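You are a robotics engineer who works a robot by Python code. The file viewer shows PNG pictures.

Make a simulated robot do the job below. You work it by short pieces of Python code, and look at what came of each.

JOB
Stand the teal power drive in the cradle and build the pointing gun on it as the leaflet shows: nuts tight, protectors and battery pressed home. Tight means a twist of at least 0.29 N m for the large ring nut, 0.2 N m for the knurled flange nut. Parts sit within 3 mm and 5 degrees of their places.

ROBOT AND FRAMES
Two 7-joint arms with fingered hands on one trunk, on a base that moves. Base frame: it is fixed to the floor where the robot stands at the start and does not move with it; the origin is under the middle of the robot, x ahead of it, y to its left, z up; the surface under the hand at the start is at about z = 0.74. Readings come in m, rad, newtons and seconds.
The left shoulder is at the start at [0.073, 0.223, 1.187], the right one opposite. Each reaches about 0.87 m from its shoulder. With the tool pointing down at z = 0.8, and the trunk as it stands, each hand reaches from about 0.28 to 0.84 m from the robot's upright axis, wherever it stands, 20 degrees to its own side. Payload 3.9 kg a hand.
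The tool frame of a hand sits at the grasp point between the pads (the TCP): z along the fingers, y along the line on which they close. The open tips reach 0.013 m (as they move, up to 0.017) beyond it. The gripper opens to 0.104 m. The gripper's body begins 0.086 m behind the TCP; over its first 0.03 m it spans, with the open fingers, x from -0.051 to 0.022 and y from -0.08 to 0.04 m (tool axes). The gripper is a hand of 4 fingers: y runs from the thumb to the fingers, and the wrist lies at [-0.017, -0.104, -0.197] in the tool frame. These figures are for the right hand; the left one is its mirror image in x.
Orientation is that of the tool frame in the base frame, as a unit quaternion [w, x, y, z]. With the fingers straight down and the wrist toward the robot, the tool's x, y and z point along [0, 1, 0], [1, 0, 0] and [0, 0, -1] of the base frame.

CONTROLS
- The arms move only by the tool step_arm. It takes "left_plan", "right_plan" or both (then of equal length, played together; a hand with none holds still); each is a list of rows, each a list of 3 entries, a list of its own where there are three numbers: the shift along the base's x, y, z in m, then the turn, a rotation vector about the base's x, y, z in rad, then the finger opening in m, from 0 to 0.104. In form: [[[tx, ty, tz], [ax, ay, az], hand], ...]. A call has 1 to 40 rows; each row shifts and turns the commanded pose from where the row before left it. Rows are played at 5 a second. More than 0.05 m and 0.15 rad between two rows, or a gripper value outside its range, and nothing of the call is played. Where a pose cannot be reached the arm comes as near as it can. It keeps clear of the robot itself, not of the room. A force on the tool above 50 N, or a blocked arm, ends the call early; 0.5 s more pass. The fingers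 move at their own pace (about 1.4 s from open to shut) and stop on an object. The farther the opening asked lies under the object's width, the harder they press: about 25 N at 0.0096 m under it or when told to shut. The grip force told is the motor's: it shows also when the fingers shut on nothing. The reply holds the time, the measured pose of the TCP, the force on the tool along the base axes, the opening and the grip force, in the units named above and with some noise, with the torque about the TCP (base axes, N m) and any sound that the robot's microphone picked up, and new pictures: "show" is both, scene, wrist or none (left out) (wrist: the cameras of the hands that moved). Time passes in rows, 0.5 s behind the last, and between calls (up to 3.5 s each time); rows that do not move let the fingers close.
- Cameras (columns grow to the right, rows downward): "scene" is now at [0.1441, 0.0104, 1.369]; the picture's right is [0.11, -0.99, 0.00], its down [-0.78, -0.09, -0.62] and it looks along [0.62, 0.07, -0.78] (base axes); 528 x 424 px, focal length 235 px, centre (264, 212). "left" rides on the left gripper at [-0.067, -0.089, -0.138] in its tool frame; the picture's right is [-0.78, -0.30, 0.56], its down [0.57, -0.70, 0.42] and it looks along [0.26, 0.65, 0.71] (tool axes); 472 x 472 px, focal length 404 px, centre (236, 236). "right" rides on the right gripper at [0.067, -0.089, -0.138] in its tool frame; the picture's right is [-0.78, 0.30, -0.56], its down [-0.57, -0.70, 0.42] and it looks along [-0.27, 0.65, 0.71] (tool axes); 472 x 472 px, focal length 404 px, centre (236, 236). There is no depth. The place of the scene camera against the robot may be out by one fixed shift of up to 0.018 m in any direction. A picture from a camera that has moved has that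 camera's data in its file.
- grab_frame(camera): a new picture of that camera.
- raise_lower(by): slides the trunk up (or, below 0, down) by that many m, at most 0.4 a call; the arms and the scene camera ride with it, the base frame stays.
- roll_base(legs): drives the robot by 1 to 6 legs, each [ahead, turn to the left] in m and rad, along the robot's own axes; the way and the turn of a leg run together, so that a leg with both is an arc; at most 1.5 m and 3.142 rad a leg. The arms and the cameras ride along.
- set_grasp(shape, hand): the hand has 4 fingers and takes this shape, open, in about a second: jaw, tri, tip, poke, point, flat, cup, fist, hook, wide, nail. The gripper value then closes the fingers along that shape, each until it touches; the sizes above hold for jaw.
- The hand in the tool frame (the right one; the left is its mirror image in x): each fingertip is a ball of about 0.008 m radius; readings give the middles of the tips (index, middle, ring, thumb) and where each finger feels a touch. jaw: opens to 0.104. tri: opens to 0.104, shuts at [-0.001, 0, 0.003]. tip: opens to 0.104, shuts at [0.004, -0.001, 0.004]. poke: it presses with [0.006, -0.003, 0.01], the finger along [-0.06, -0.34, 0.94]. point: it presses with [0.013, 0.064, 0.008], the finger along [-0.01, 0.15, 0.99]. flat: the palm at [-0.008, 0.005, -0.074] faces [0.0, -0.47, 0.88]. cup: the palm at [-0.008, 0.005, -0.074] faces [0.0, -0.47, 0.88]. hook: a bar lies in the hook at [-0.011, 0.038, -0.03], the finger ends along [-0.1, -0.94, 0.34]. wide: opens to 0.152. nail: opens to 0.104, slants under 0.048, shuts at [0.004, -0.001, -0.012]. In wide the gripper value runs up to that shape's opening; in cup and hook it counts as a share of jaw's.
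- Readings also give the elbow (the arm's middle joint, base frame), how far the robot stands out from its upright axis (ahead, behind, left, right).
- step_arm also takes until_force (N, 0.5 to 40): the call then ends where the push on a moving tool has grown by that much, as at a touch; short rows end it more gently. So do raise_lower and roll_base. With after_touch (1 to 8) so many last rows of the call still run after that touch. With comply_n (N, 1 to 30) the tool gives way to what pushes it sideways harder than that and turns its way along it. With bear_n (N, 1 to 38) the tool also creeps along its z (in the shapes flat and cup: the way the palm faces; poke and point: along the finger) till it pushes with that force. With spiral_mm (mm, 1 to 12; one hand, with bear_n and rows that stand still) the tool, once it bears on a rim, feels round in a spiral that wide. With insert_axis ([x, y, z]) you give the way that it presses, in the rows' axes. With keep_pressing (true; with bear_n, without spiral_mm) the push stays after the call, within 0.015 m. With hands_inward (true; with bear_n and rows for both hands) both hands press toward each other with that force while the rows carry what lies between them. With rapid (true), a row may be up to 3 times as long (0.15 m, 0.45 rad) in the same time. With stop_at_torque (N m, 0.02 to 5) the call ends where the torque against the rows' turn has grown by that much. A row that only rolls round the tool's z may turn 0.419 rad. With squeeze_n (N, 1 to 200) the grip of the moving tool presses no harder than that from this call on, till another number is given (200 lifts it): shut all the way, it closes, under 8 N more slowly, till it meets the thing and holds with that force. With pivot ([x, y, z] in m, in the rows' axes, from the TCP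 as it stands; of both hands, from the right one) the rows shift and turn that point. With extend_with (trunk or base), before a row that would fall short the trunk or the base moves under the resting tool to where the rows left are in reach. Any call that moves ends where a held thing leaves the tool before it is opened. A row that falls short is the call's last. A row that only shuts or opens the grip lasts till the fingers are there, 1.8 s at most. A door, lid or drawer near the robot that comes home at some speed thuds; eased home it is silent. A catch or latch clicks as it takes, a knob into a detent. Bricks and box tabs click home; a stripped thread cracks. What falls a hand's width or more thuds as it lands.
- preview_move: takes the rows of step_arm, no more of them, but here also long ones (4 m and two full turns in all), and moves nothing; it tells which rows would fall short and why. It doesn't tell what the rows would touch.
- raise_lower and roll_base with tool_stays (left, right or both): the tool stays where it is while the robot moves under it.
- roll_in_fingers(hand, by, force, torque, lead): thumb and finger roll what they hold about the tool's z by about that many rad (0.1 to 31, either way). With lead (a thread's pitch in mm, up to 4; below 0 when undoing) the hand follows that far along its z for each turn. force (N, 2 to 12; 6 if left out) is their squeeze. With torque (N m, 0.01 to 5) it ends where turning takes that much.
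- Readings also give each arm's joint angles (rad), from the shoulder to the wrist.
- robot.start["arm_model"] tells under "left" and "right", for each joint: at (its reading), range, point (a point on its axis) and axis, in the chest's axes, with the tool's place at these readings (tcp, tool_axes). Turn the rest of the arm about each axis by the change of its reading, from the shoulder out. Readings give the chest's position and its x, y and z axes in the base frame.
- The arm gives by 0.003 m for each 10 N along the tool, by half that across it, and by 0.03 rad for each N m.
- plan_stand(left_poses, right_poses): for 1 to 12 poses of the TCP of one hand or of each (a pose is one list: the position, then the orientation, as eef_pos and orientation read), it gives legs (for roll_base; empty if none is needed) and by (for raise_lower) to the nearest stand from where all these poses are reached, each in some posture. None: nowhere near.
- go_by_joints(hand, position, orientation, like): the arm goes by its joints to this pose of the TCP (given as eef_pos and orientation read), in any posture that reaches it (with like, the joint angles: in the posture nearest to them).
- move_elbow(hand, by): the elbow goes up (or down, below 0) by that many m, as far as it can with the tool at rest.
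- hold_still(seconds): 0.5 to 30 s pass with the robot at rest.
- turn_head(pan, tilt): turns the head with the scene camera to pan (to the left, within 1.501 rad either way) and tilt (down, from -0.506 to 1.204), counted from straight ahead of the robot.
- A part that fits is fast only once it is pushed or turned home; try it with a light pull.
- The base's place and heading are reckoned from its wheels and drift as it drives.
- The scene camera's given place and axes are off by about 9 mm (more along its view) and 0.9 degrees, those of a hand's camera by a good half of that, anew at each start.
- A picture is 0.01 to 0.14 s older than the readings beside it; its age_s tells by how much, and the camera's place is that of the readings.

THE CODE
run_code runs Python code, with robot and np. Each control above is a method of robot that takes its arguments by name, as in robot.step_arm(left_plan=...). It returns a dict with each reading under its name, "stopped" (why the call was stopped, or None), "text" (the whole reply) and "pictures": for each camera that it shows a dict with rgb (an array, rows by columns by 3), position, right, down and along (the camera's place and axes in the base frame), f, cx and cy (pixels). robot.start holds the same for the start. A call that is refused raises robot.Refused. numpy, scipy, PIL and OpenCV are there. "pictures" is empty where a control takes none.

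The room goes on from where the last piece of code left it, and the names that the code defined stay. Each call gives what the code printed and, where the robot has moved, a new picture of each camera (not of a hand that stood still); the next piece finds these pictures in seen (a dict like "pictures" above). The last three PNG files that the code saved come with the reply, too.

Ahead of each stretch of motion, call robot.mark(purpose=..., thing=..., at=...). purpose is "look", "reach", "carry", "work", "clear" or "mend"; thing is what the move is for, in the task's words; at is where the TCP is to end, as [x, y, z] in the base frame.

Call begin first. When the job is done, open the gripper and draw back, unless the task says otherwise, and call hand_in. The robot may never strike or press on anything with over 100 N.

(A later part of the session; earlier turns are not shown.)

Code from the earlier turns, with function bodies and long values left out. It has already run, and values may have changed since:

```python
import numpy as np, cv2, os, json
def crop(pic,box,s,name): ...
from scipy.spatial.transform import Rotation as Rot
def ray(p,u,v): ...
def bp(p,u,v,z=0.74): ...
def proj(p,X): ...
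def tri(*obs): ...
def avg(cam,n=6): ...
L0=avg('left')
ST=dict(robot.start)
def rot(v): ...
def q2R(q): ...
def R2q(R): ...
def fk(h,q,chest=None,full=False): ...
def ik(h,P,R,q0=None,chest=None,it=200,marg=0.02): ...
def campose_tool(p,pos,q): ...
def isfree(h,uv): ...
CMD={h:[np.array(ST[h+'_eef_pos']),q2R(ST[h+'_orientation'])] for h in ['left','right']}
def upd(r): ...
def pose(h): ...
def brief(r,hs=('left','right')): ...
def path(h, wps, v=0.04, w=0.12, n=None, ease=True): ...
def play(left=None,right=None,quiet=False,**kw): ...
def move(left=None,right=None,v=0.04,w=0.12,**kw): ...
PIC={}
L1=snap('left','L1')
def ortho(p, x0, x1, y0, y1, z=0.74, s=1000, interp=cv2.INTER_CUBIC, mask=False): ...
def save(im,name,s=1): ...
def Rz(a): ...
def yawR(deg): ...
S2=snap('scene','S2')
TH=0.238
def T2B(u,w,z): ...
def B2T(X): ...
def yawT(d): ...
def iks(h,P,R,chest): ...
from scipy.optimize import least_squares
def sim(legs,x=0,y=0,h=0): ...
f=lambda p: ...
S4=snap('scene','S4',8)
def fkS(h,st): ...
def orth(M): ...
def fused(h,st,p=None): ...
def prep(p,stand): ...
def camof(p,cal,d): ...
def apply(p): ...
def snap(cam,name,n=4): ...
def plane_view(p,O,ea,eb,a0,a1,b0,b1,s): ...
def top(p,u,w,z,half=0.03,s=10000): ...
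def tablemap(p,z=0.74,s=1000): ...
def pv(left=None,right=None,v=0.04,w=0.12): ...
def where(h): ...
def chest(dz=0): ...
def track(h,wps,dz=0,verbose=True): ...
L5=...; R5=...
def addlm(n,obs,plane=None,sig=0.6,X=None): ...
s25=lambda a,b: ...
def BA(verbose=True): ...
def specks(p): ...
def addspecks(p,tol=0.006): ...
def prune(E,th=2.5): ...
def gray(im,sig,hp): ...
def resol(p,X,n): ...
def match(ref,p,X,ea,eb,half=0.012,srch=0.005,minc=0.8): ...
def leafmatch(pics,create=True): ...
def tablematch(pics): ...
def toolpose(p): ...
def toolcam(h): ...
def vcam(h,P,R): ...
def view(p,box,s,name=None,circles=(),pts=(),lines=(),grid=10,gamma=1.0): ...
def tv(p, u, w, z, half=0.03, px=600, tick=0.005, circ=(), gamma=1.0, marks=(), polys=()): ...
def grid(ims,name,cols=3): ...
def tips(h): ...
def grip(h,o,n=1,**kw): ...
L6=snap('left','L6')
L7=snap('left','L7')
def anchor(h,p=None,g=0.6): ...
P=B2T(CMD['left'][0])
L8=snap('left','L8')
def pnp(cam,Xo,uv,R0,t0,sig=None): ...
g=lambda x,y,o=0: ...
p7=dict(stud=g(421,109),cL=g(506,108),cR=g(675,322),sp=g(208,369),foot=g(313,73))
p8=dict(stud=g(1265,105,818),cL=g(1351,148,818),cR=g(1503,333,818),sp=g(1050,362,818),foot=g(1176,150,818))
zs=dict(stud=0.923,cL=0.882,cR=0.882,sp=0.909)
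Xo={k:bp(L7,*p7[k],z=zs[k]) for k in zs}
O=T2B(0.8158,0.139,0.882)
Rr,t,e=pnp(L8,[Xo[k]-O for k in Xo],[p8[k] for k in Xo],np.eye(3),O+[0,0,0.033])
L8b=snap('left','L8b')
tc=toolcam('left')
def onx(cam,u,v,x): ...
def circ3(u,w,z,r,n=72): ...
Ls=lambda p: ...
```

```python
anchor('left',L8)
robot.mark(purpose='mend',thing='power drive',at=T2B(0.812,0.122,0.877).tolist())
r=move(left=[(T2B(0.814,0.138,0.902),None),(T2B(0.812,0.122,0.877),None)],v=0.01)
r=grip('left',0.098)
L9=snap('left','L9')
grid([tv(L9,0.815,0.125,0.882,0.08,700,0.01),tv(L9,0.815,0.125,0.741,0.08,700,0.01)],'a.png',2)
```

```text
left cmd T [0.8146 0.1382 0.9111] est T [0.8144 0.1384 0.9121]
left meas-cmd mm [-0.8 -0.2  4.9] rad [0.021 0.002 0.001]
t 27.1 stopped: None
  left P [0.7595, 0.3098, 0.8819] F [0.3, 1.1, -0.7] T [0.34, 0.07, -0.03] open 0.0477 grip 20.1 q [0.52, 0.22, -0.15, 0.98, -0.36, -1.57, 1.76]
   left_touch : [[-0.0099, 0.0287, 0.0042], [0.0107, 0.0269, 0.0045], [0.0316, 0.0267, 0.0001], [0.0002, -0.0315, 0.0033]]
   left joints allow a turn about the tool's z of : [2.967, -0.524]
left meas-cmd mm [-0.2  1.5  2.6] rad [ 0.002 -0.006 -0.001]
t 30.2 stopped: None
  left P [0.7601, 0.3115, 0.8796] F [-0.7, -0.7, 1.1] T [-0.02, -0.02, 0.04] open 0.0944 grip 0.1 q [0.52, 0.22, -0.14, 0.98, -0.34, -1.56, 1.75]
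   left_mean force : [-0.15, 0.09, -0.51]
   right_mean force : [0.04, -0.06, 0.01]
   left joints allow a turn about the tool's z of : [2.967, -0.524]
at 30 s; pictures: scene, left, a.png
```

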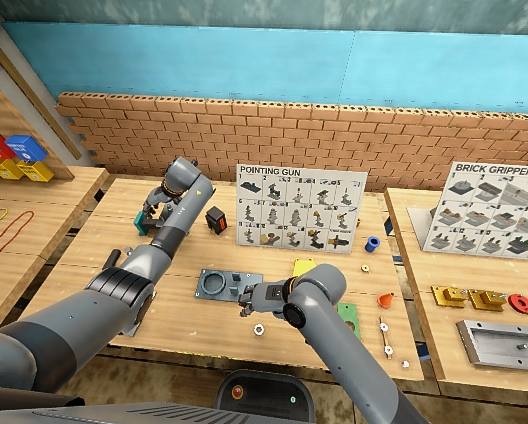

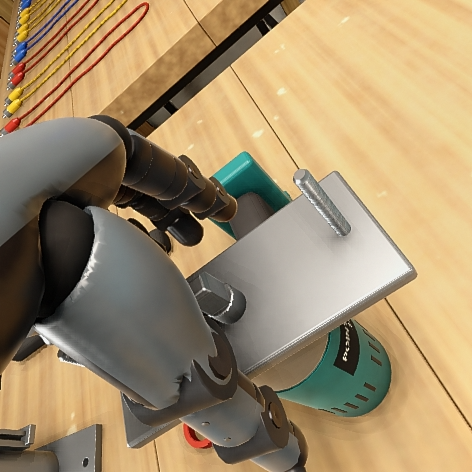

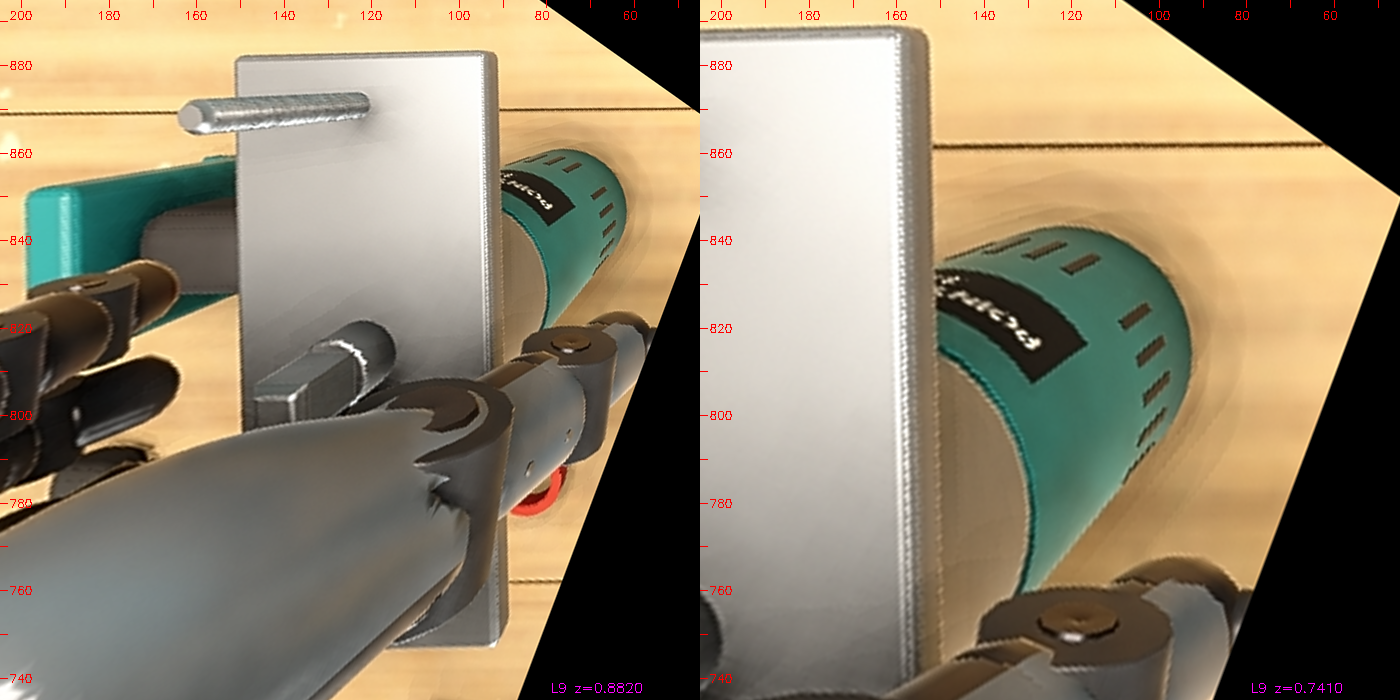

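```python
anchor('left',L9,0.8)
def tiltT(yaw,a,b=0): return yawT(yaw)@rot([np.radians(a),0,0])@rot([0,np.radians(b),0])
Rg=tiltT(91,-22);print(B2T(Rg[:,2]),B2T(Rg[:,1]))
W=[(T2B(0.8145,0.119,0.852),Rg,0.095)]
track('left',W)
robot.mark(purpose='mend',thing='power drive',at=W[0][0].tolist())
r=move(left=W,v=0.02,w=0.1)
r=grip('left',0.0);print(tips('left').round(4))
L10=snap('left','L10');anchor('left',L10)
P=B2T(CMD['left'][0])
robot.mark(purpose='carry',thing='power drive',at=T2B(0.621,-0.052,0.86).tolist())
r=move(left=[(T2B(P[0],P[1],P[2]+0.025),None)],v=0.01)
L11=snap('left','L11')
grid([view(L10,(100,60,472,472),2.2,grid=50),view(L11,(100,60,472,472),2.2,grid=50)],'a.png',2)
```

```text
left cmd T [0.8129 0.1229 0.8793] est T [0.8131 0.1231 0.8798]
[-0.00653779  0.37454954 -0.92718385] [-0.01618159  0.92704264  0.37460659]
left worst 0.0001 q [ 0.67  0.14 -0.38  0.5  -0.55 -1.52  2.09]
left meas-cmd mm [-0.7 -0.7 -0.6] rad [ 0.004 -0.002  0.001]
t 31.6 stopped: None
  left P [0.7628, 0.307, 0.8514] F [-0.6, 1.1, -1.0] T [0.01, -0.01, -0.02] open 0.0918 grip 0.0 q [0.67, 0.13, -0.38, 0.5, -0.56, -1.52, 2.1]
   left joints allow a turn about the tool's z of : [3.142, 0.0]
left meas-cmd mm [-1.8  0.  -1.1] rad [-0.003  0.     0.004]
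t 33.3 stopped: None
  left P [0.7617, 0.3077, 0.8509] F [0.0, 1.6, 2.3] T [-0.01, 0.0, 0.03] open 0.0627 grip 17.4 q [0.67, 0.14, -0.37, 0.5, -0.55, -1.52, 2.09]
   left_mean force : [-0.22, 0.65, 0.52]
   left_touch : [[-0.0118, 0.0401, -0.0178], [0.0086, 0.0293, 0.0017], None, [-0.0018, -0.032, 0.006]]
   right_mean force : [-0.19, 0.21, -0.16]
   left joints allow a turn about the tool's z of : [3.142, 0.0]
[[0.8228 0.1644 0.8648]
 [0.8012 0.1519 0.8604]
 [0.7784 0.154  0.8655]
 [0.8141 0.0846 0.8336]]
left cmd T [0.8134 0.1193 0.8511] est T [0.8126 0.1195 0.8505]
left meas-cmd mm [ 0.3 -0.4 -1.6] rad [-0.018 -0.003 -0.   ]
t 34.7 stopped: None
  left P [0.7626, 0.3073, 0.8745] F [0.4, 0.2, -13.2] T [-0.53, -0.14, 0.03] open 0.0498 grip 25.0 q [0.61, 0.16, -0.34, 0.69, -0.57, -1.6, 2.01]
   left_touch : [[-0.0111, 0.0381, -0.0168], [0.009, 0.0272, 0.0036], [0.0331, 0.0351, -0.0096], [-0.0002, -0.032, 0.0048]]
   left joints allow a turn about the tool's z of : [3.316, -0.175]
at 35 s; pictures: scene, left, a.png
```

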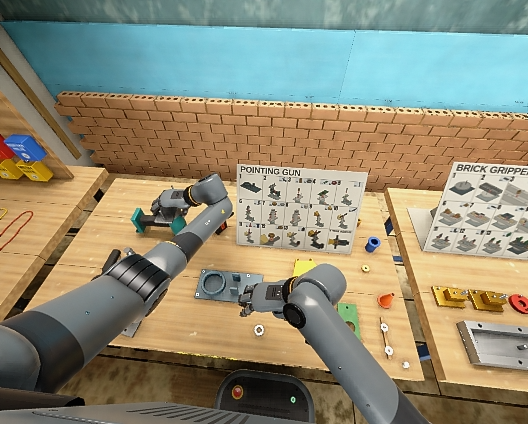

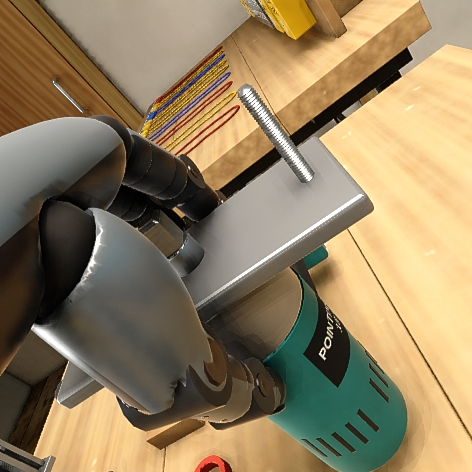

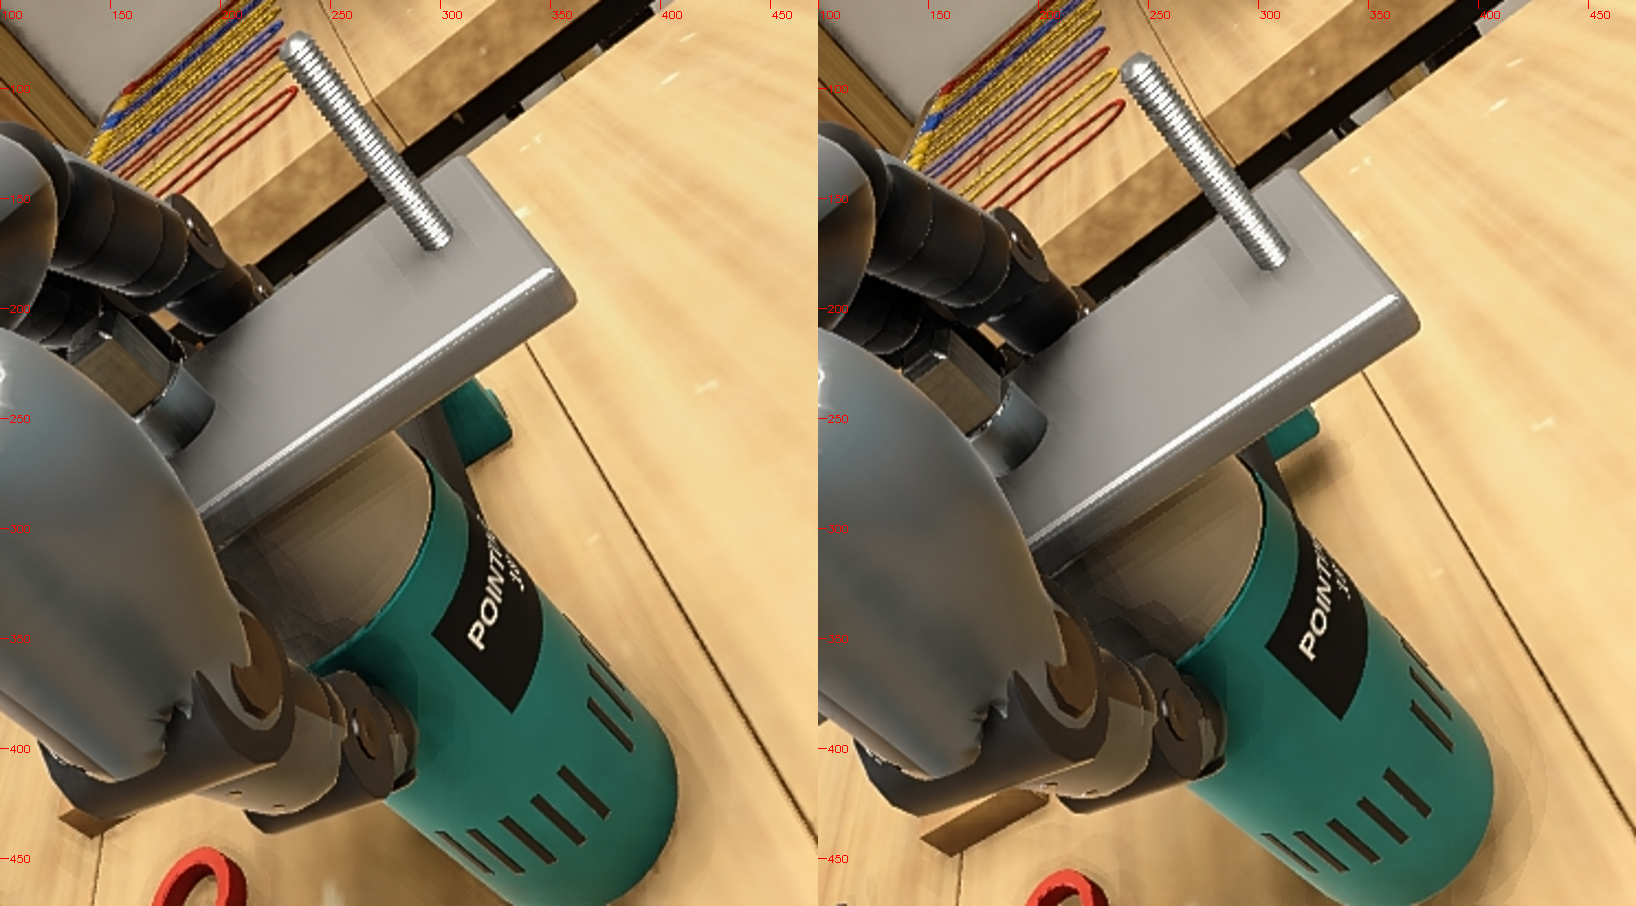

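```python
print('batt top',B2T(tri((L0,590/2.5,178/2.5),(S4,600/2.8,60+409/2.8))[0]),'auger top',B2T(tri((R5,1014/2.5,128/2.5),(S4,357/2.8,60+534/2.8))[0]))
anchor('left',L11,0.4)
def off(yaw,d): # TCP offset from the drive axis
    return d*np.array([np.cos(np.radians(yaw)),np.sin(np.radians(yaw))])
W=[(T2B(0.80,0.115,0.96),tiltT(85,-23)),(T2B(0.72,0.06,0.985),tiltT(30,-23)),(T2B(0.64,-0.01,0.98),tiltT(-35,-23)),(T2B(0.621,-0.052,0.925),tiltT(-90,-23))]
track('left',W);pr=pv(W,v=0.03,w=0.1)
if pr['text'].startswith('every'):
    robot.mark(purpose='carry',thing='power drive',at=T2B(0.621,-0.052,0.86).tolist())
    r=move(left=W,v=0.03,w=0.1)
    L12=snap('left','L12');R12=snap('right','R12');S12=snap('scene','S12')
    grid([view(L12,(0,0,472,472),2,grid=50),view(R12,(0,0,472,472),2,grid=50)],'a.png',2)
```

```text
batt top [ 0.8887274  -0.00403796  0.82973089] auger top [0.65513275 0.20829157 0.86717858]
left cmd T [0.8138 0.1191 0.8752] est T [0.8143 0.1188 0.8739]
left worst 0.0002 q [ 0.39  1.27 -1.11  1.57 -0.52  0.92  1.06]
preview 35 rows: every row is in reach
left meas-cmd mm [-0.9 -1.1 -0.1] rad [ 0.004  0.006 -0.002]
t 43.0 stopped: None
  left P [0.6149, 0.0948, 0.9249] F [0.2, -0.5, -13.8] T [0.62, 0.24, -0.01] open 0.0469 grip 25.7 q [0.34, 1.24, -1.02, 1.55, -0.6, 0.95, 1.11]
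   left_touch : [[-0.0112, 0.0334, -0.0015], [0.0093, 0.0315, -0.0028], [0.0324, 0.0326, -0.0074], [0.0001, -0.0276, 0.0046]]
   left joints allow a turn about the tool's z of : [6.283, -3.665]
at 43 s; pictures: scene, left, a.png
```

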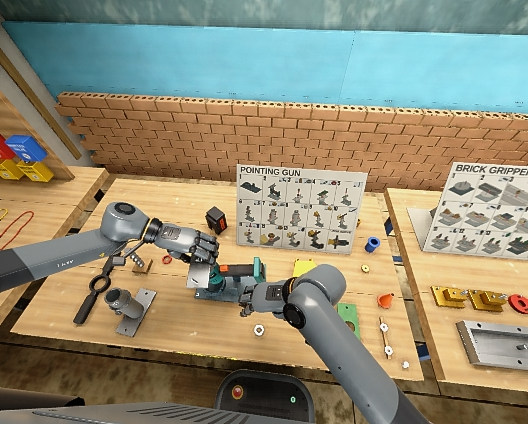

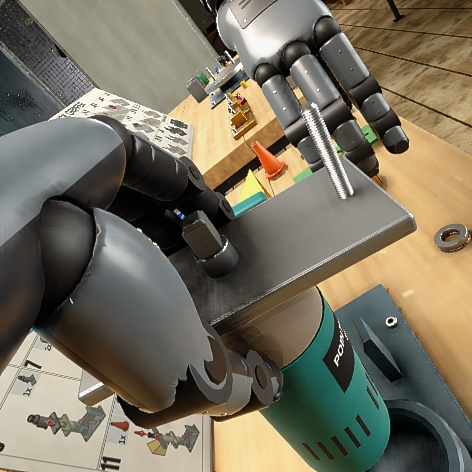

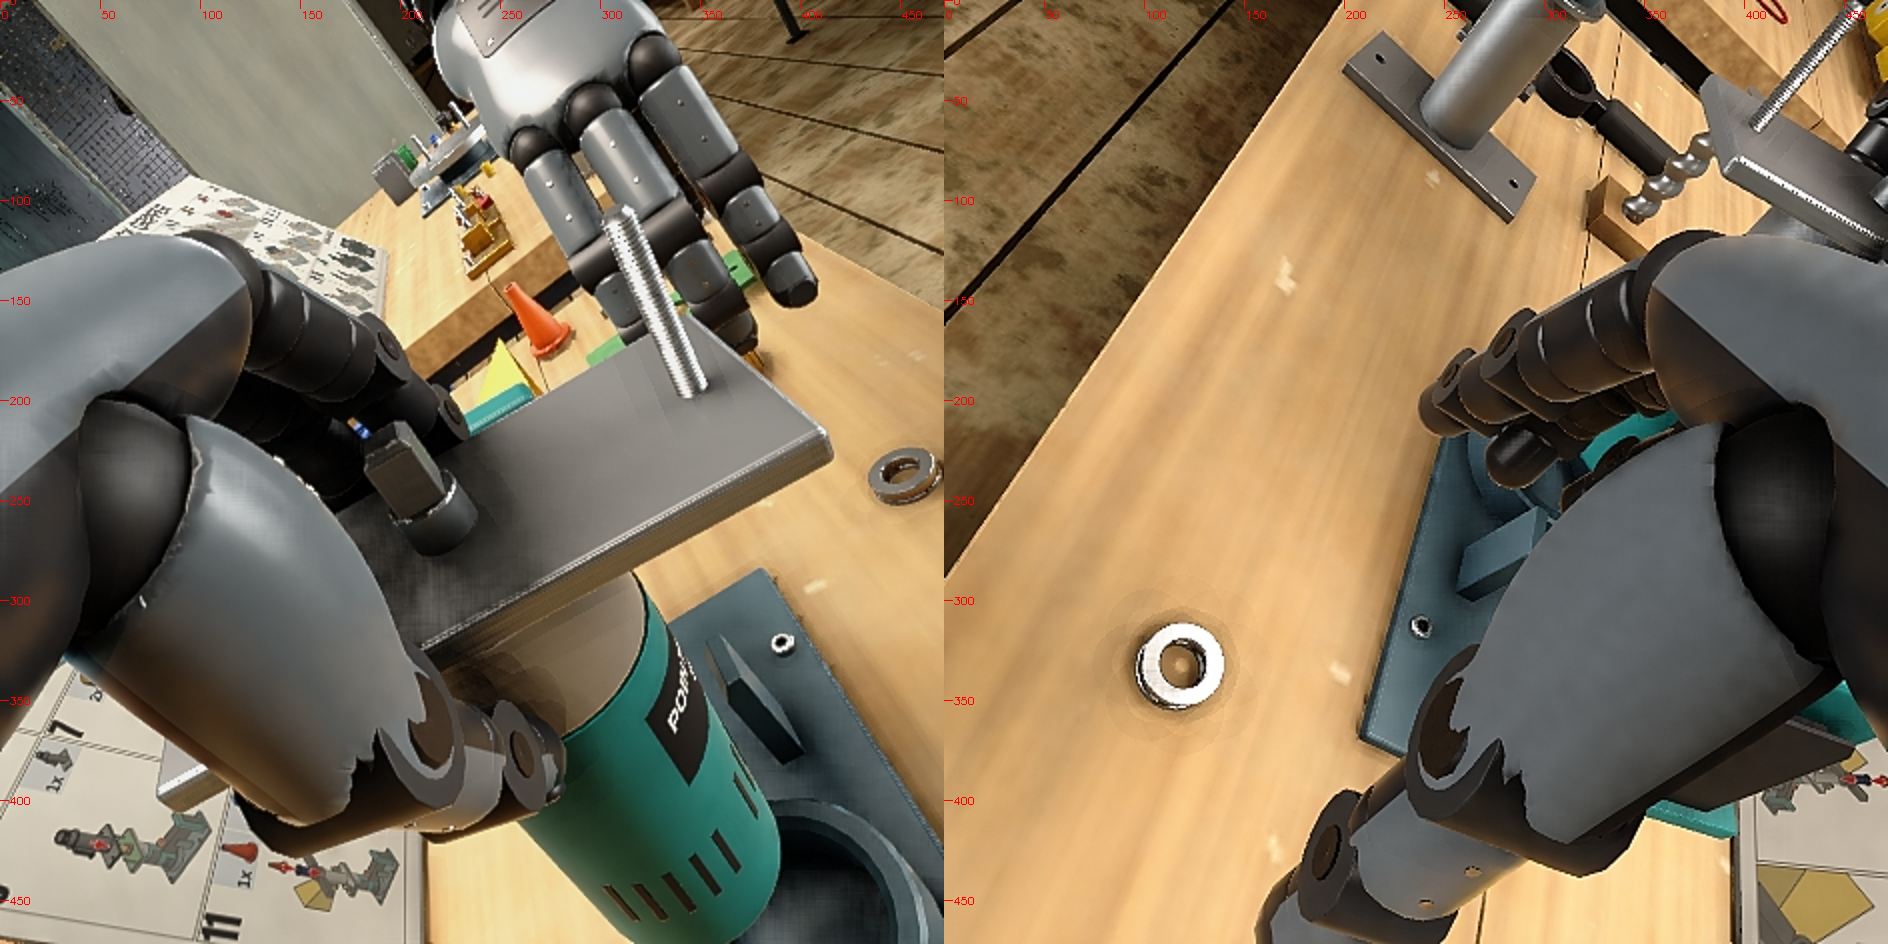

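```python
def fitpose(obs,R0,t0,w=None):
    # obs: (pic, model point in table axes, uv); R0,t0 in the table frame
    def W(x,X): return T2B(*(rot(x[3:])@R0@np.array(X)+t0+x[:3]))
    def f(x): return np.concatenate([proj(p,W(x,X))-np.array(uv) for p,X,uv in obs])
    s=least_squares(f,np.zeros(6));return rot(s.x[3:])@R0,t0+s.x[:3],s.fun.reshape(-1,2).round(1).tolist()
for n in('L12','R12'): addspecks(PIC[n])
print(tablematch(['L12','L9','L8','L7','L6','L10','L11']),leafmatch(['L12'],False))
addlm('scNR',dict(L12=(783/2,643/2)));addlm('bearT',dict(L12=(903/2,470/2)))
E=BA(False);prune(E);E=BA()
obs=[(L12,(0.0563,0,0.041),(620/2,211/2)),(L12,(0.0563,0,0),(689/2,390/2)),(L12,(0.0675,-0.028,0),(828/2,435/2)),(L12,(0,0,0.027),(387/2,440/2)),(L12,(-0.0675,-0.028,0),(160/2,790/2)),
(R12,(0.0563,0,0),(818/2,126/2)),(R12,(0.0563,0,0.041),(909/2,9/2)),(R12,(0.0675,0.028,0),(789/2,158/2)),(R12,(0.0675,-0.028,0),(767/2,75/2))]
Rd,td,e=fitpose(obs,Rz(np.pi),np.array([0.621,-0.054,0.945]));print(td.round(4),np.degrees(Rot.from_matrix(Rd@Rz(np.pi)).as_rotvec()).round(1),e)
def mcirc(R,t,z,r,c=(0,0),n=72): return np.array([T2B(*(R@np.array([c[0]+r*np.cos(a),c[1]+r*np.sin(a),z])+t)) for a in np.linspace(0,2*np.pi,n+1)])
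def mpts(R,t,X): return np.array([T2B(*(R@np.array(x)+t)) for x in X])
fl=[(0.068,0.0285,0),(0.068,-0.0285,0),(-0.068,-0.0285,0),(-0.068,0.0285,0),(0.068,0.0285,0)]
def dl(p,R,t): return [proj(p,x) for x in(mpts(R,t,fl),mcirc(R,t,-0.141,0.0285),mcirc(R,t,-0.042,0.0285),mcirc(R,t,0,0.007),circ3(0.621,-0.054,0.768,0.039),circ3(0.621,-0.054,0.764,0.03))]
view(L12,(60,90,472,472),3.2,'a.png',lines=dl(L12,Rd,td),grid=20,gamma=0.7)
print('bottom',(Rd@[0,0,-0.141]+td).round(4),'foot',(Rd@[0,0.165,-0.141]+td).round(4))
```

```text
38 0
obs 630 rms px 0.19 median 0.09 zt 0.7412 +- 0.0011
left [ -0.4   2.5  -0.9  -6.5   2.5 -13.3] +- [1.1 1.  1.  1.7 1.8 1.3]
right [  0.    1.2   4.  -10.8  -1.1   0.9] +- [0.8 1.  1.  1.7 1.7 1.2]
scene [ 6.7  2.9  3.2 -4.1  0.3  2.9] +- [1.1 1.6 1.1 1.6 1.3 0.9]
st0 [0.8 0.2 5.5]
pose noise rms mm/mrad [0.15 0.13 0.1  0.41 0.43 0.16]
[ 0.6096 -0.0541  0.9432] [-6.  -9.1  4.4] [[-0.9, 0.2], [3.7, 1.8], [-1.2, -0.6], [-3.6, -2.3], [0.6, 0.8], [-5.9, 2.6], [1.8, -2.1], [1.2, -0.4], [-0.5, 0.9]]
bottom [ 0.6324 -0.0679  0.8047] foot [ 0.6435 -0.2315  0.8228]
at 43 s; pictures: a.png
```

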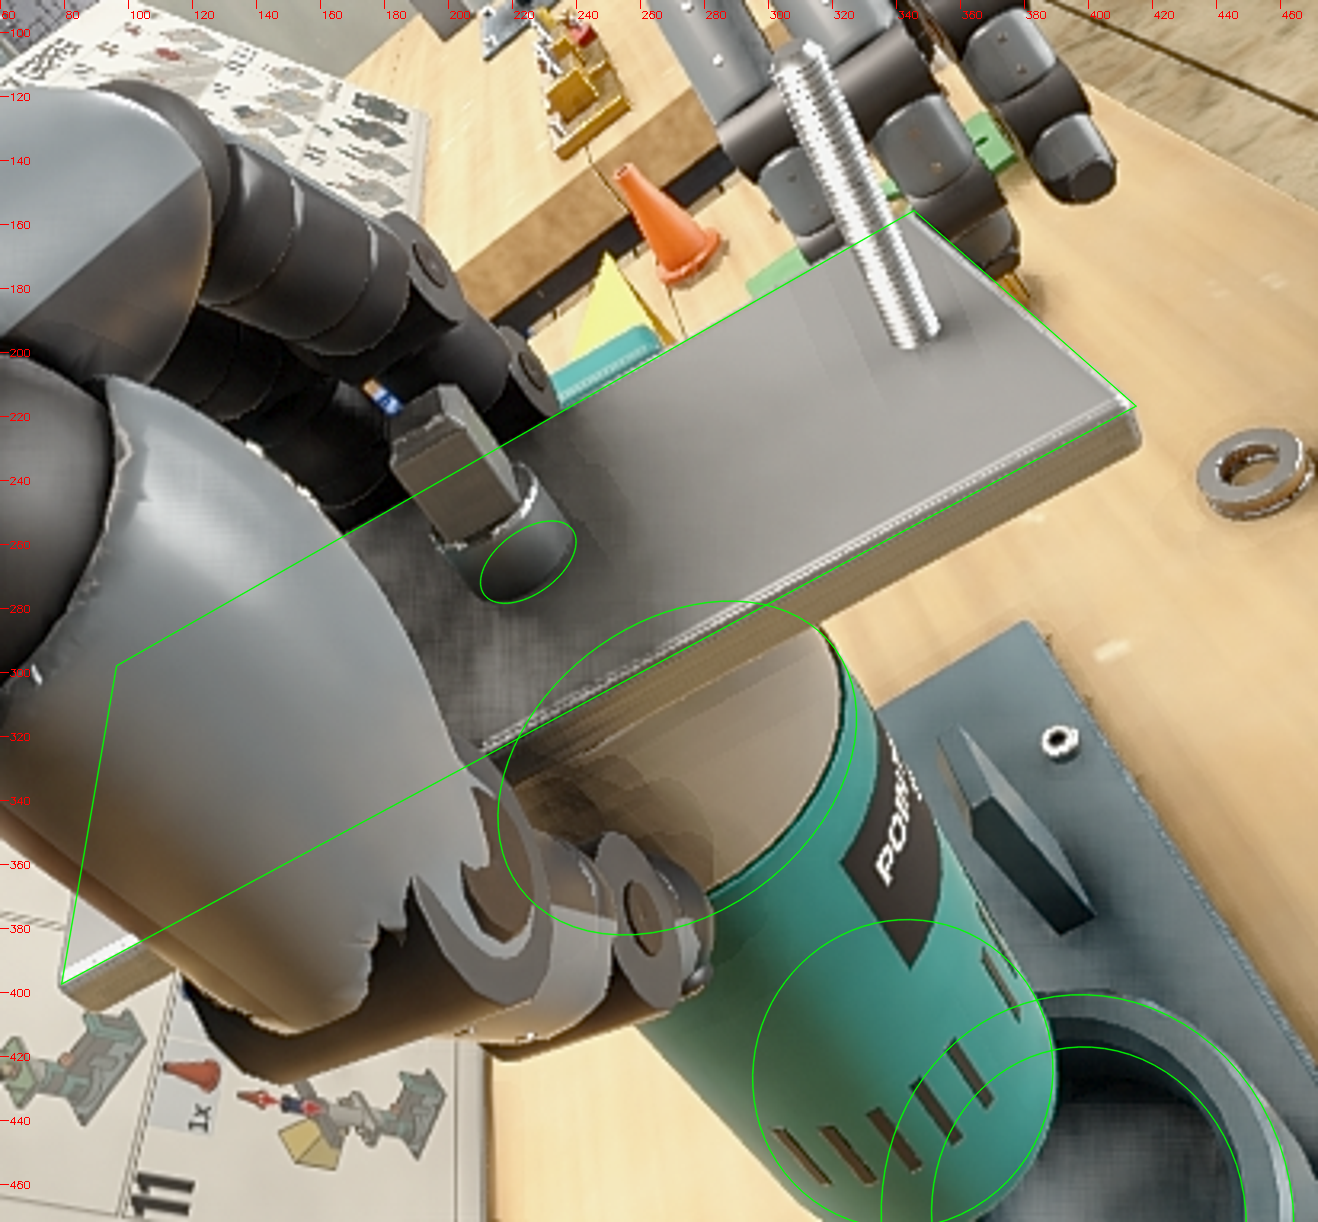

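```python
RT=Rz(TH)
def tool_for(p,Rd,td,Rn,tn):
    # tool pose (base frame) that takes an object seen at (Rd,td) in picture p to (Rn,tn); all object poses in the table frame
    P,R=toolpose(p);D=RT@Rn@Rd.T@RT.T
    return T2B(*tn)+D@(P-T2B(*td)),D@R
def obj_at(p0,Rd,td,p1):
    P0,R0=toolpose(p0);P1,R1_=toolpose(p1);D=R1_@R0.T
    return RT.T@D@RT@Rd,B2T(P1+D@(T2B(*td)-P0))
def rel(h,p,P,R):
    # the same move, applied to the commanded pose
    P0,R0=toolpose(p);return CMD[h][0]+(P-P0),R@R0.T@CMD[h][1]
Pn,Rn=tool_for(L12,Rd,td,Rz(np.pi),np.array([0.621,-0.054,0.783+0.141]))
W=[rel('left',L12,Pn,Rn)];track('left',W)
r=move(left=W,v=0.015,w=0.06)
L13=snap('left','L13');R13=snap('right','R13')
Re,te=obj_at(L12,Rd,td,L13);print(te)
grid([view(L13,(60,90,472,472),2.6,lines=dl(L13,Re,te),grid=20,gamma=0.7),view(R13,(300,0,472,200),4,lines=dl(R13,Re,te),grid=20,gamma=0.7)],'a.png',2)
```

```text
left worst 0.0 q [ 0.53  1.13 -1.16  1.36 -0.7   1.09  1.28]
left meas-cmd mm [-0.9 -0.8 -0.6] rad [-0.011 -0.003  0.006]
t 44.3 stopped: None
  left P [0.6228, 0.0985, 0.904] F [1.1, -0.4, -14.0] T [0.54, 0.09, -0.01] open 0.0473 grip 24.9 q [0.52, 1.13, -1.16, 1.36, -0.69, 1.09, 1.27]
   left_touch : [[-0.0107, 0.0343, -0.001], [0.0091, 0.0308, -0.003], [0.033, 0.0313, -0.0083], [-0.0002, -0.0278, 0.0055]]
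   left joints allow a turn about the tool's z of : [6.283, -1.222]
[ 0.62147477 -0.05392265  0.92331156]
at 44 s; pictures: scene, left
```

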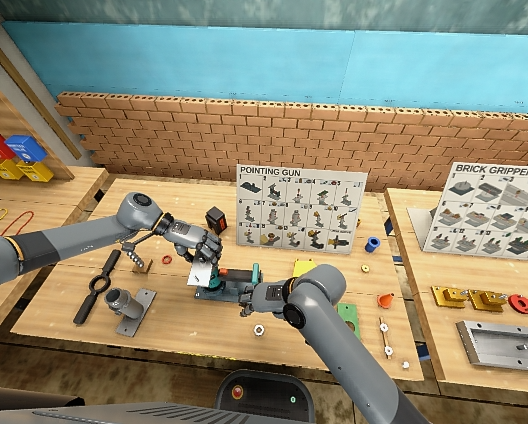

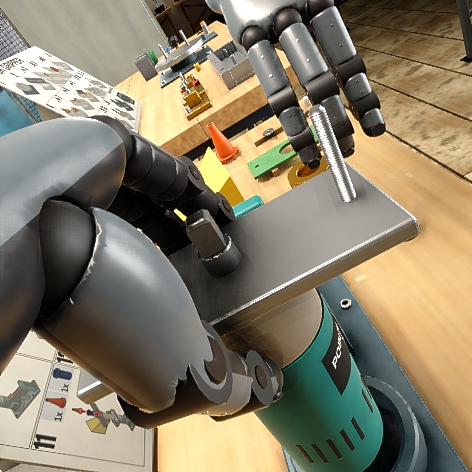

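View /workdir/runs/start0/a.png

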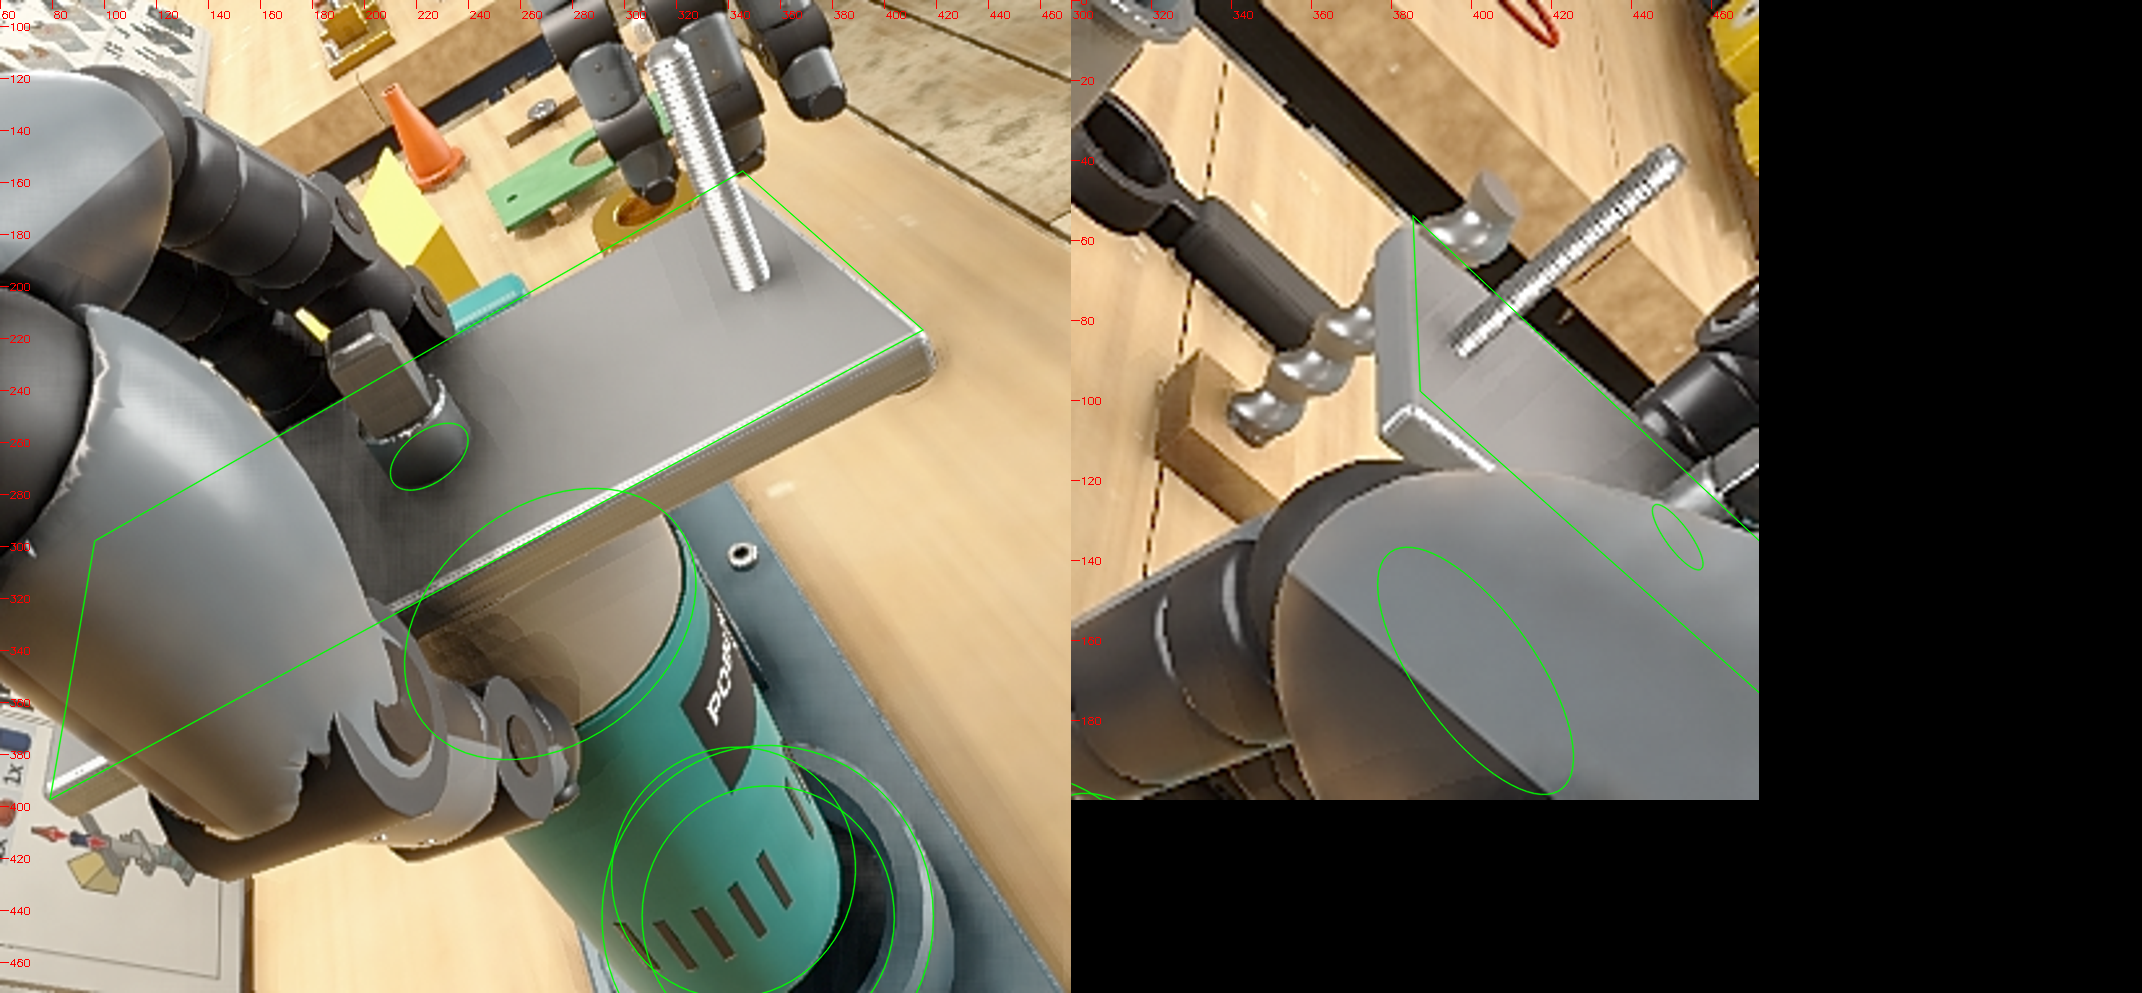

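```python
def subpix(p,uv,dirn,L=4,chan=None,pol=0):
    # strongest edge along dirn near uv
    t=np.arange(-L,L+0.01,0.1);d=np.array(dirn,float);d/=np.linalg.norm(d);n=np.array([-d[1],d[0]])
    im=p['rgb'].astype(np.float32);pr=0
    for k in(-0.7,0,0.7):
        m=(np.array(uv)+t[:,None]*d+k*n-0.5).astype(np.float32);pr=pr+cv2.remap(im,m[:,0][None],m[:,1][None],cv2.INTER_LINEAR,borderMode=cv2.BORDER_REPLICATE)[0]/3
    from scipy.ndimage import gaussian_filter1d
    if chan is not None: pr=pr@np.array(chan,float)[:,None]
    g=gaussian_filter1d(pr,6,axis=0,order=1,mode='nearest')*10
    g=np.linalg.norm(g,axis=1) if pol==0 else pol*g.sum(1)
    i=g[3:-3].argmax()+3;return np.array(uv)+t[i]*d,g[i]
def polydist(L,q):
    a=L[:-1];b=L[1:];d=b-a;t=np.clip(((q-a)*d).sum(1)/((d*d).sum(1)+1e-12),0,1);e=q-(a+t[:,None]*d);i=np.argmin((e*e).sum(1))
    return (e[i,0]*d[i,1]-e[i,1]*d[i,0])/np.linalg.norm(d[i])
g=lambda x,y:np.array((60+x/2.6,90+y/2.6));g2=lambda x,y:np.array((300+(x-1071)/4,y/4))
obs=[(L13,(0.0563,0,0.041),g(667,47)),(L13,(0.0563,0,0),g(749,280)),(L13,(0.0675,-0.028,0),g(927,334)),(L13,(0,0,0.027),g(360,325)),(L13,(-0.0675,-0.028,0),g(48,792)),
(R13,(0.0563,0,0),g2(1460,348)),(R13,(0.0563,0,0.041),g2(1675,153)),(R13,(0.0675,0.028,0),g2(1415,403)),(R13,(0.0675,-0.028,0),g2(1413,219))]
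sil=[subpix(L13,g(*q),d,3)[0] for q,d in(((840,900),(1,0)),((832,940),(1,0.4)),((808,978),(1,0.9)))]
def f(x):
    R=rot(x[3:])@Re;t=te+x[:3];L=proj(L13,mcirc(R,t,-0.140,0.0283))
    return np.r_[np.concatenate([proj(p,mpts(R,t,[X])[0])-uv for p,X,uv in obs]),[2*polydist(L,q) for q in sil]]
s=least_squares(f,np.zeros(6),loss='soft_l1');Rd=rot(s.x[3:])@Re;td=te+s.x[:3];print(td.round(4),np.degrees(Rot.from_matrix(Rd@Rz(np.pi)).as_rotvec()).round(1),s.fun.round(1))
print('bottom',(Rd@[0,0,-0.141]+td).round(4),'foot',(Rd@[0,0.165,-0.141]+td).round(4))
view(L13,(60,90,472,472),3,'a.png',lines=dl(L13,Rd,td),grid=20,gamma=0.7,pts=sil)
```

```text
[ 0.6207 -0.0532  0.9236] [-0.3 -2.3  1.6] [-0.7 -1.8  2.7  1.1  0.  -0.3 -4.9  0.4 -1.3  0.1 -1.8 -0.1  0.4 -0.3
 -1.7  0.3 -2.8  1.2  0.5  0.2 -0.7]
bottom [ 0.6263 -0.0538  0.7827] foot [ 0.6307 -0.2187  0.7835]
at 44 s; pictures: a.png
```

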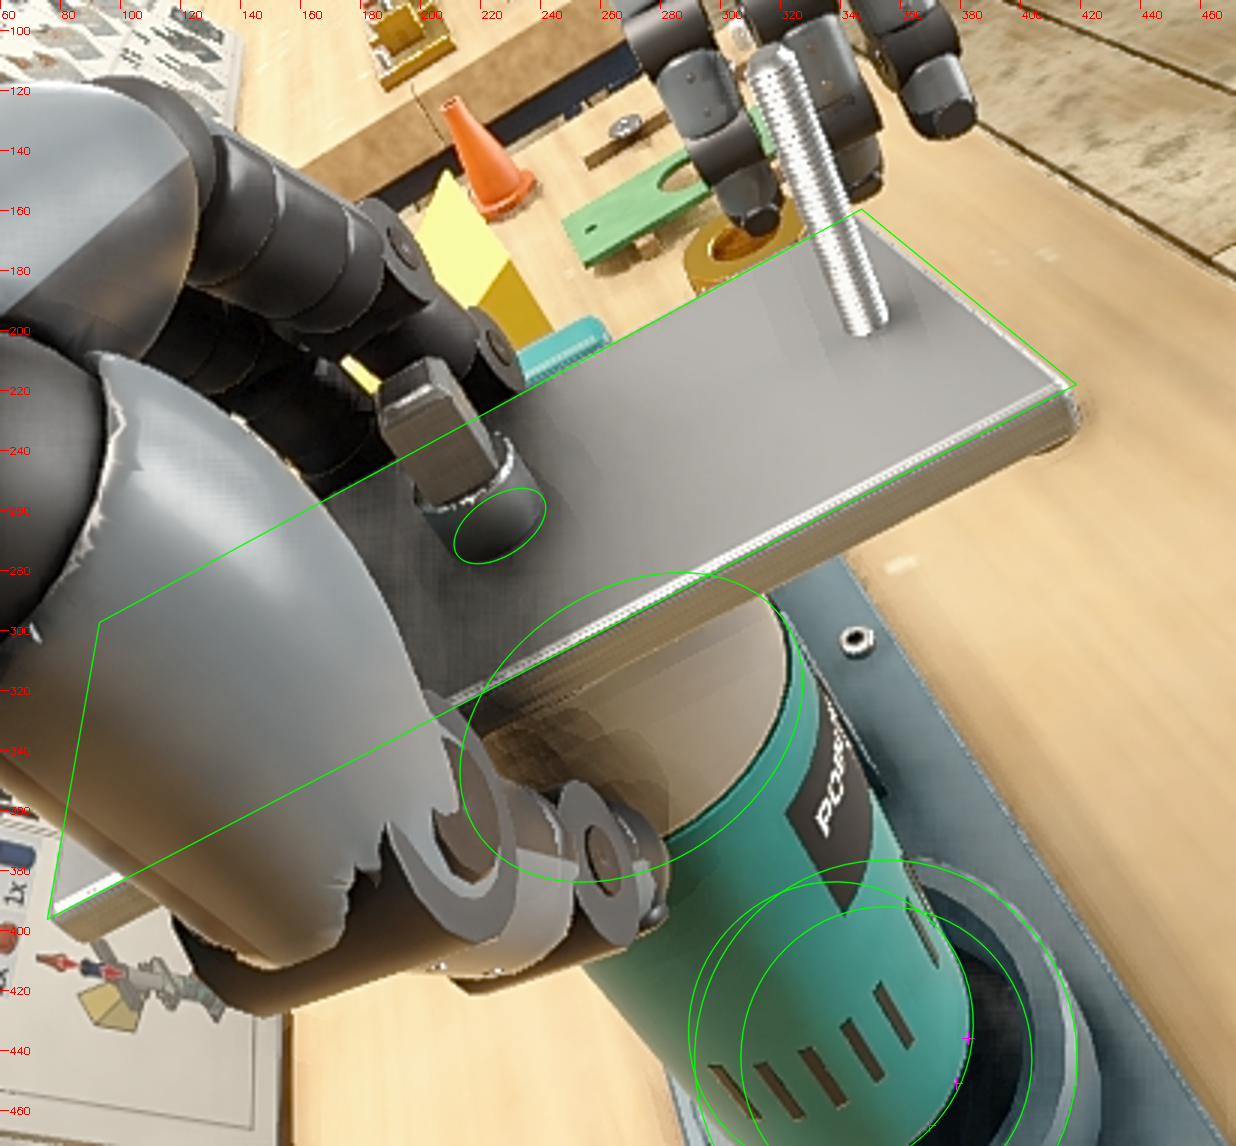

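```python
Rt=rot([0,np.radians(0.5),np.radians(-0.4)])@Rz(np.pi)
W=[rel('left',L13,*tool_for(L13,Rd,td,Rt,np.array([0.6215,-0.054,z+0.141]))) for z in(0.775,0.743)]
r=move(left=W[:1],v=0.008,w=0.03,quiet=True)
r=move(left=W[1:],v=0.005,until_force=11)
L14=snap('left','L14');Re,te=obj_at(L13,Rd,td,L14);print('flange top',te.round(4),'bottom',(Re@[0,0,-0.141]+te).round(4))
view(L14,(60,90,472,472),3,'a.png',lines=dl(L14,Re,te),grid=20,gamma=0.7)
```

```text
left meas-cmd mm [ 0.  -0.5  6.7] rad [-0.011  0.001  0.004]
t 48.0 stopped: stopped in row 8 (left hand): the force on the tool changed by as much as was asked; the commanded pose now lies on the row's line, as far along as the tool got
  left P [0.6238, 0.0978, 0.8714] F [1.3, 0.1, -8.1] T [0.56, 0.03, 0.04] open 0.0475 grip 25.1 q [0.55, 1.02, -1.21, 1.19, -0.7, 1.16, 1.23]
   left_touch : [[-0.011, 0.0358, -0.002], [0.01, 0.031, -0.001], [0.0315, 0.0332, -0.0106], [-0.0004, -0.0271, 0.0054]]
   left joints allow a turn about the tool's z of : [6.283, -1.222]
   stopped in row 8 (left hand) : the force on the tool changed by as much as was asked; the commanded pose now lies on the row's line, as far along as the tool got
flange top [ 0.6211 -0.0538  0.8916] bottom [ 0.6197 -0.0539  0.7507]
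at 48 s; pictures: scene, left, a.png
```

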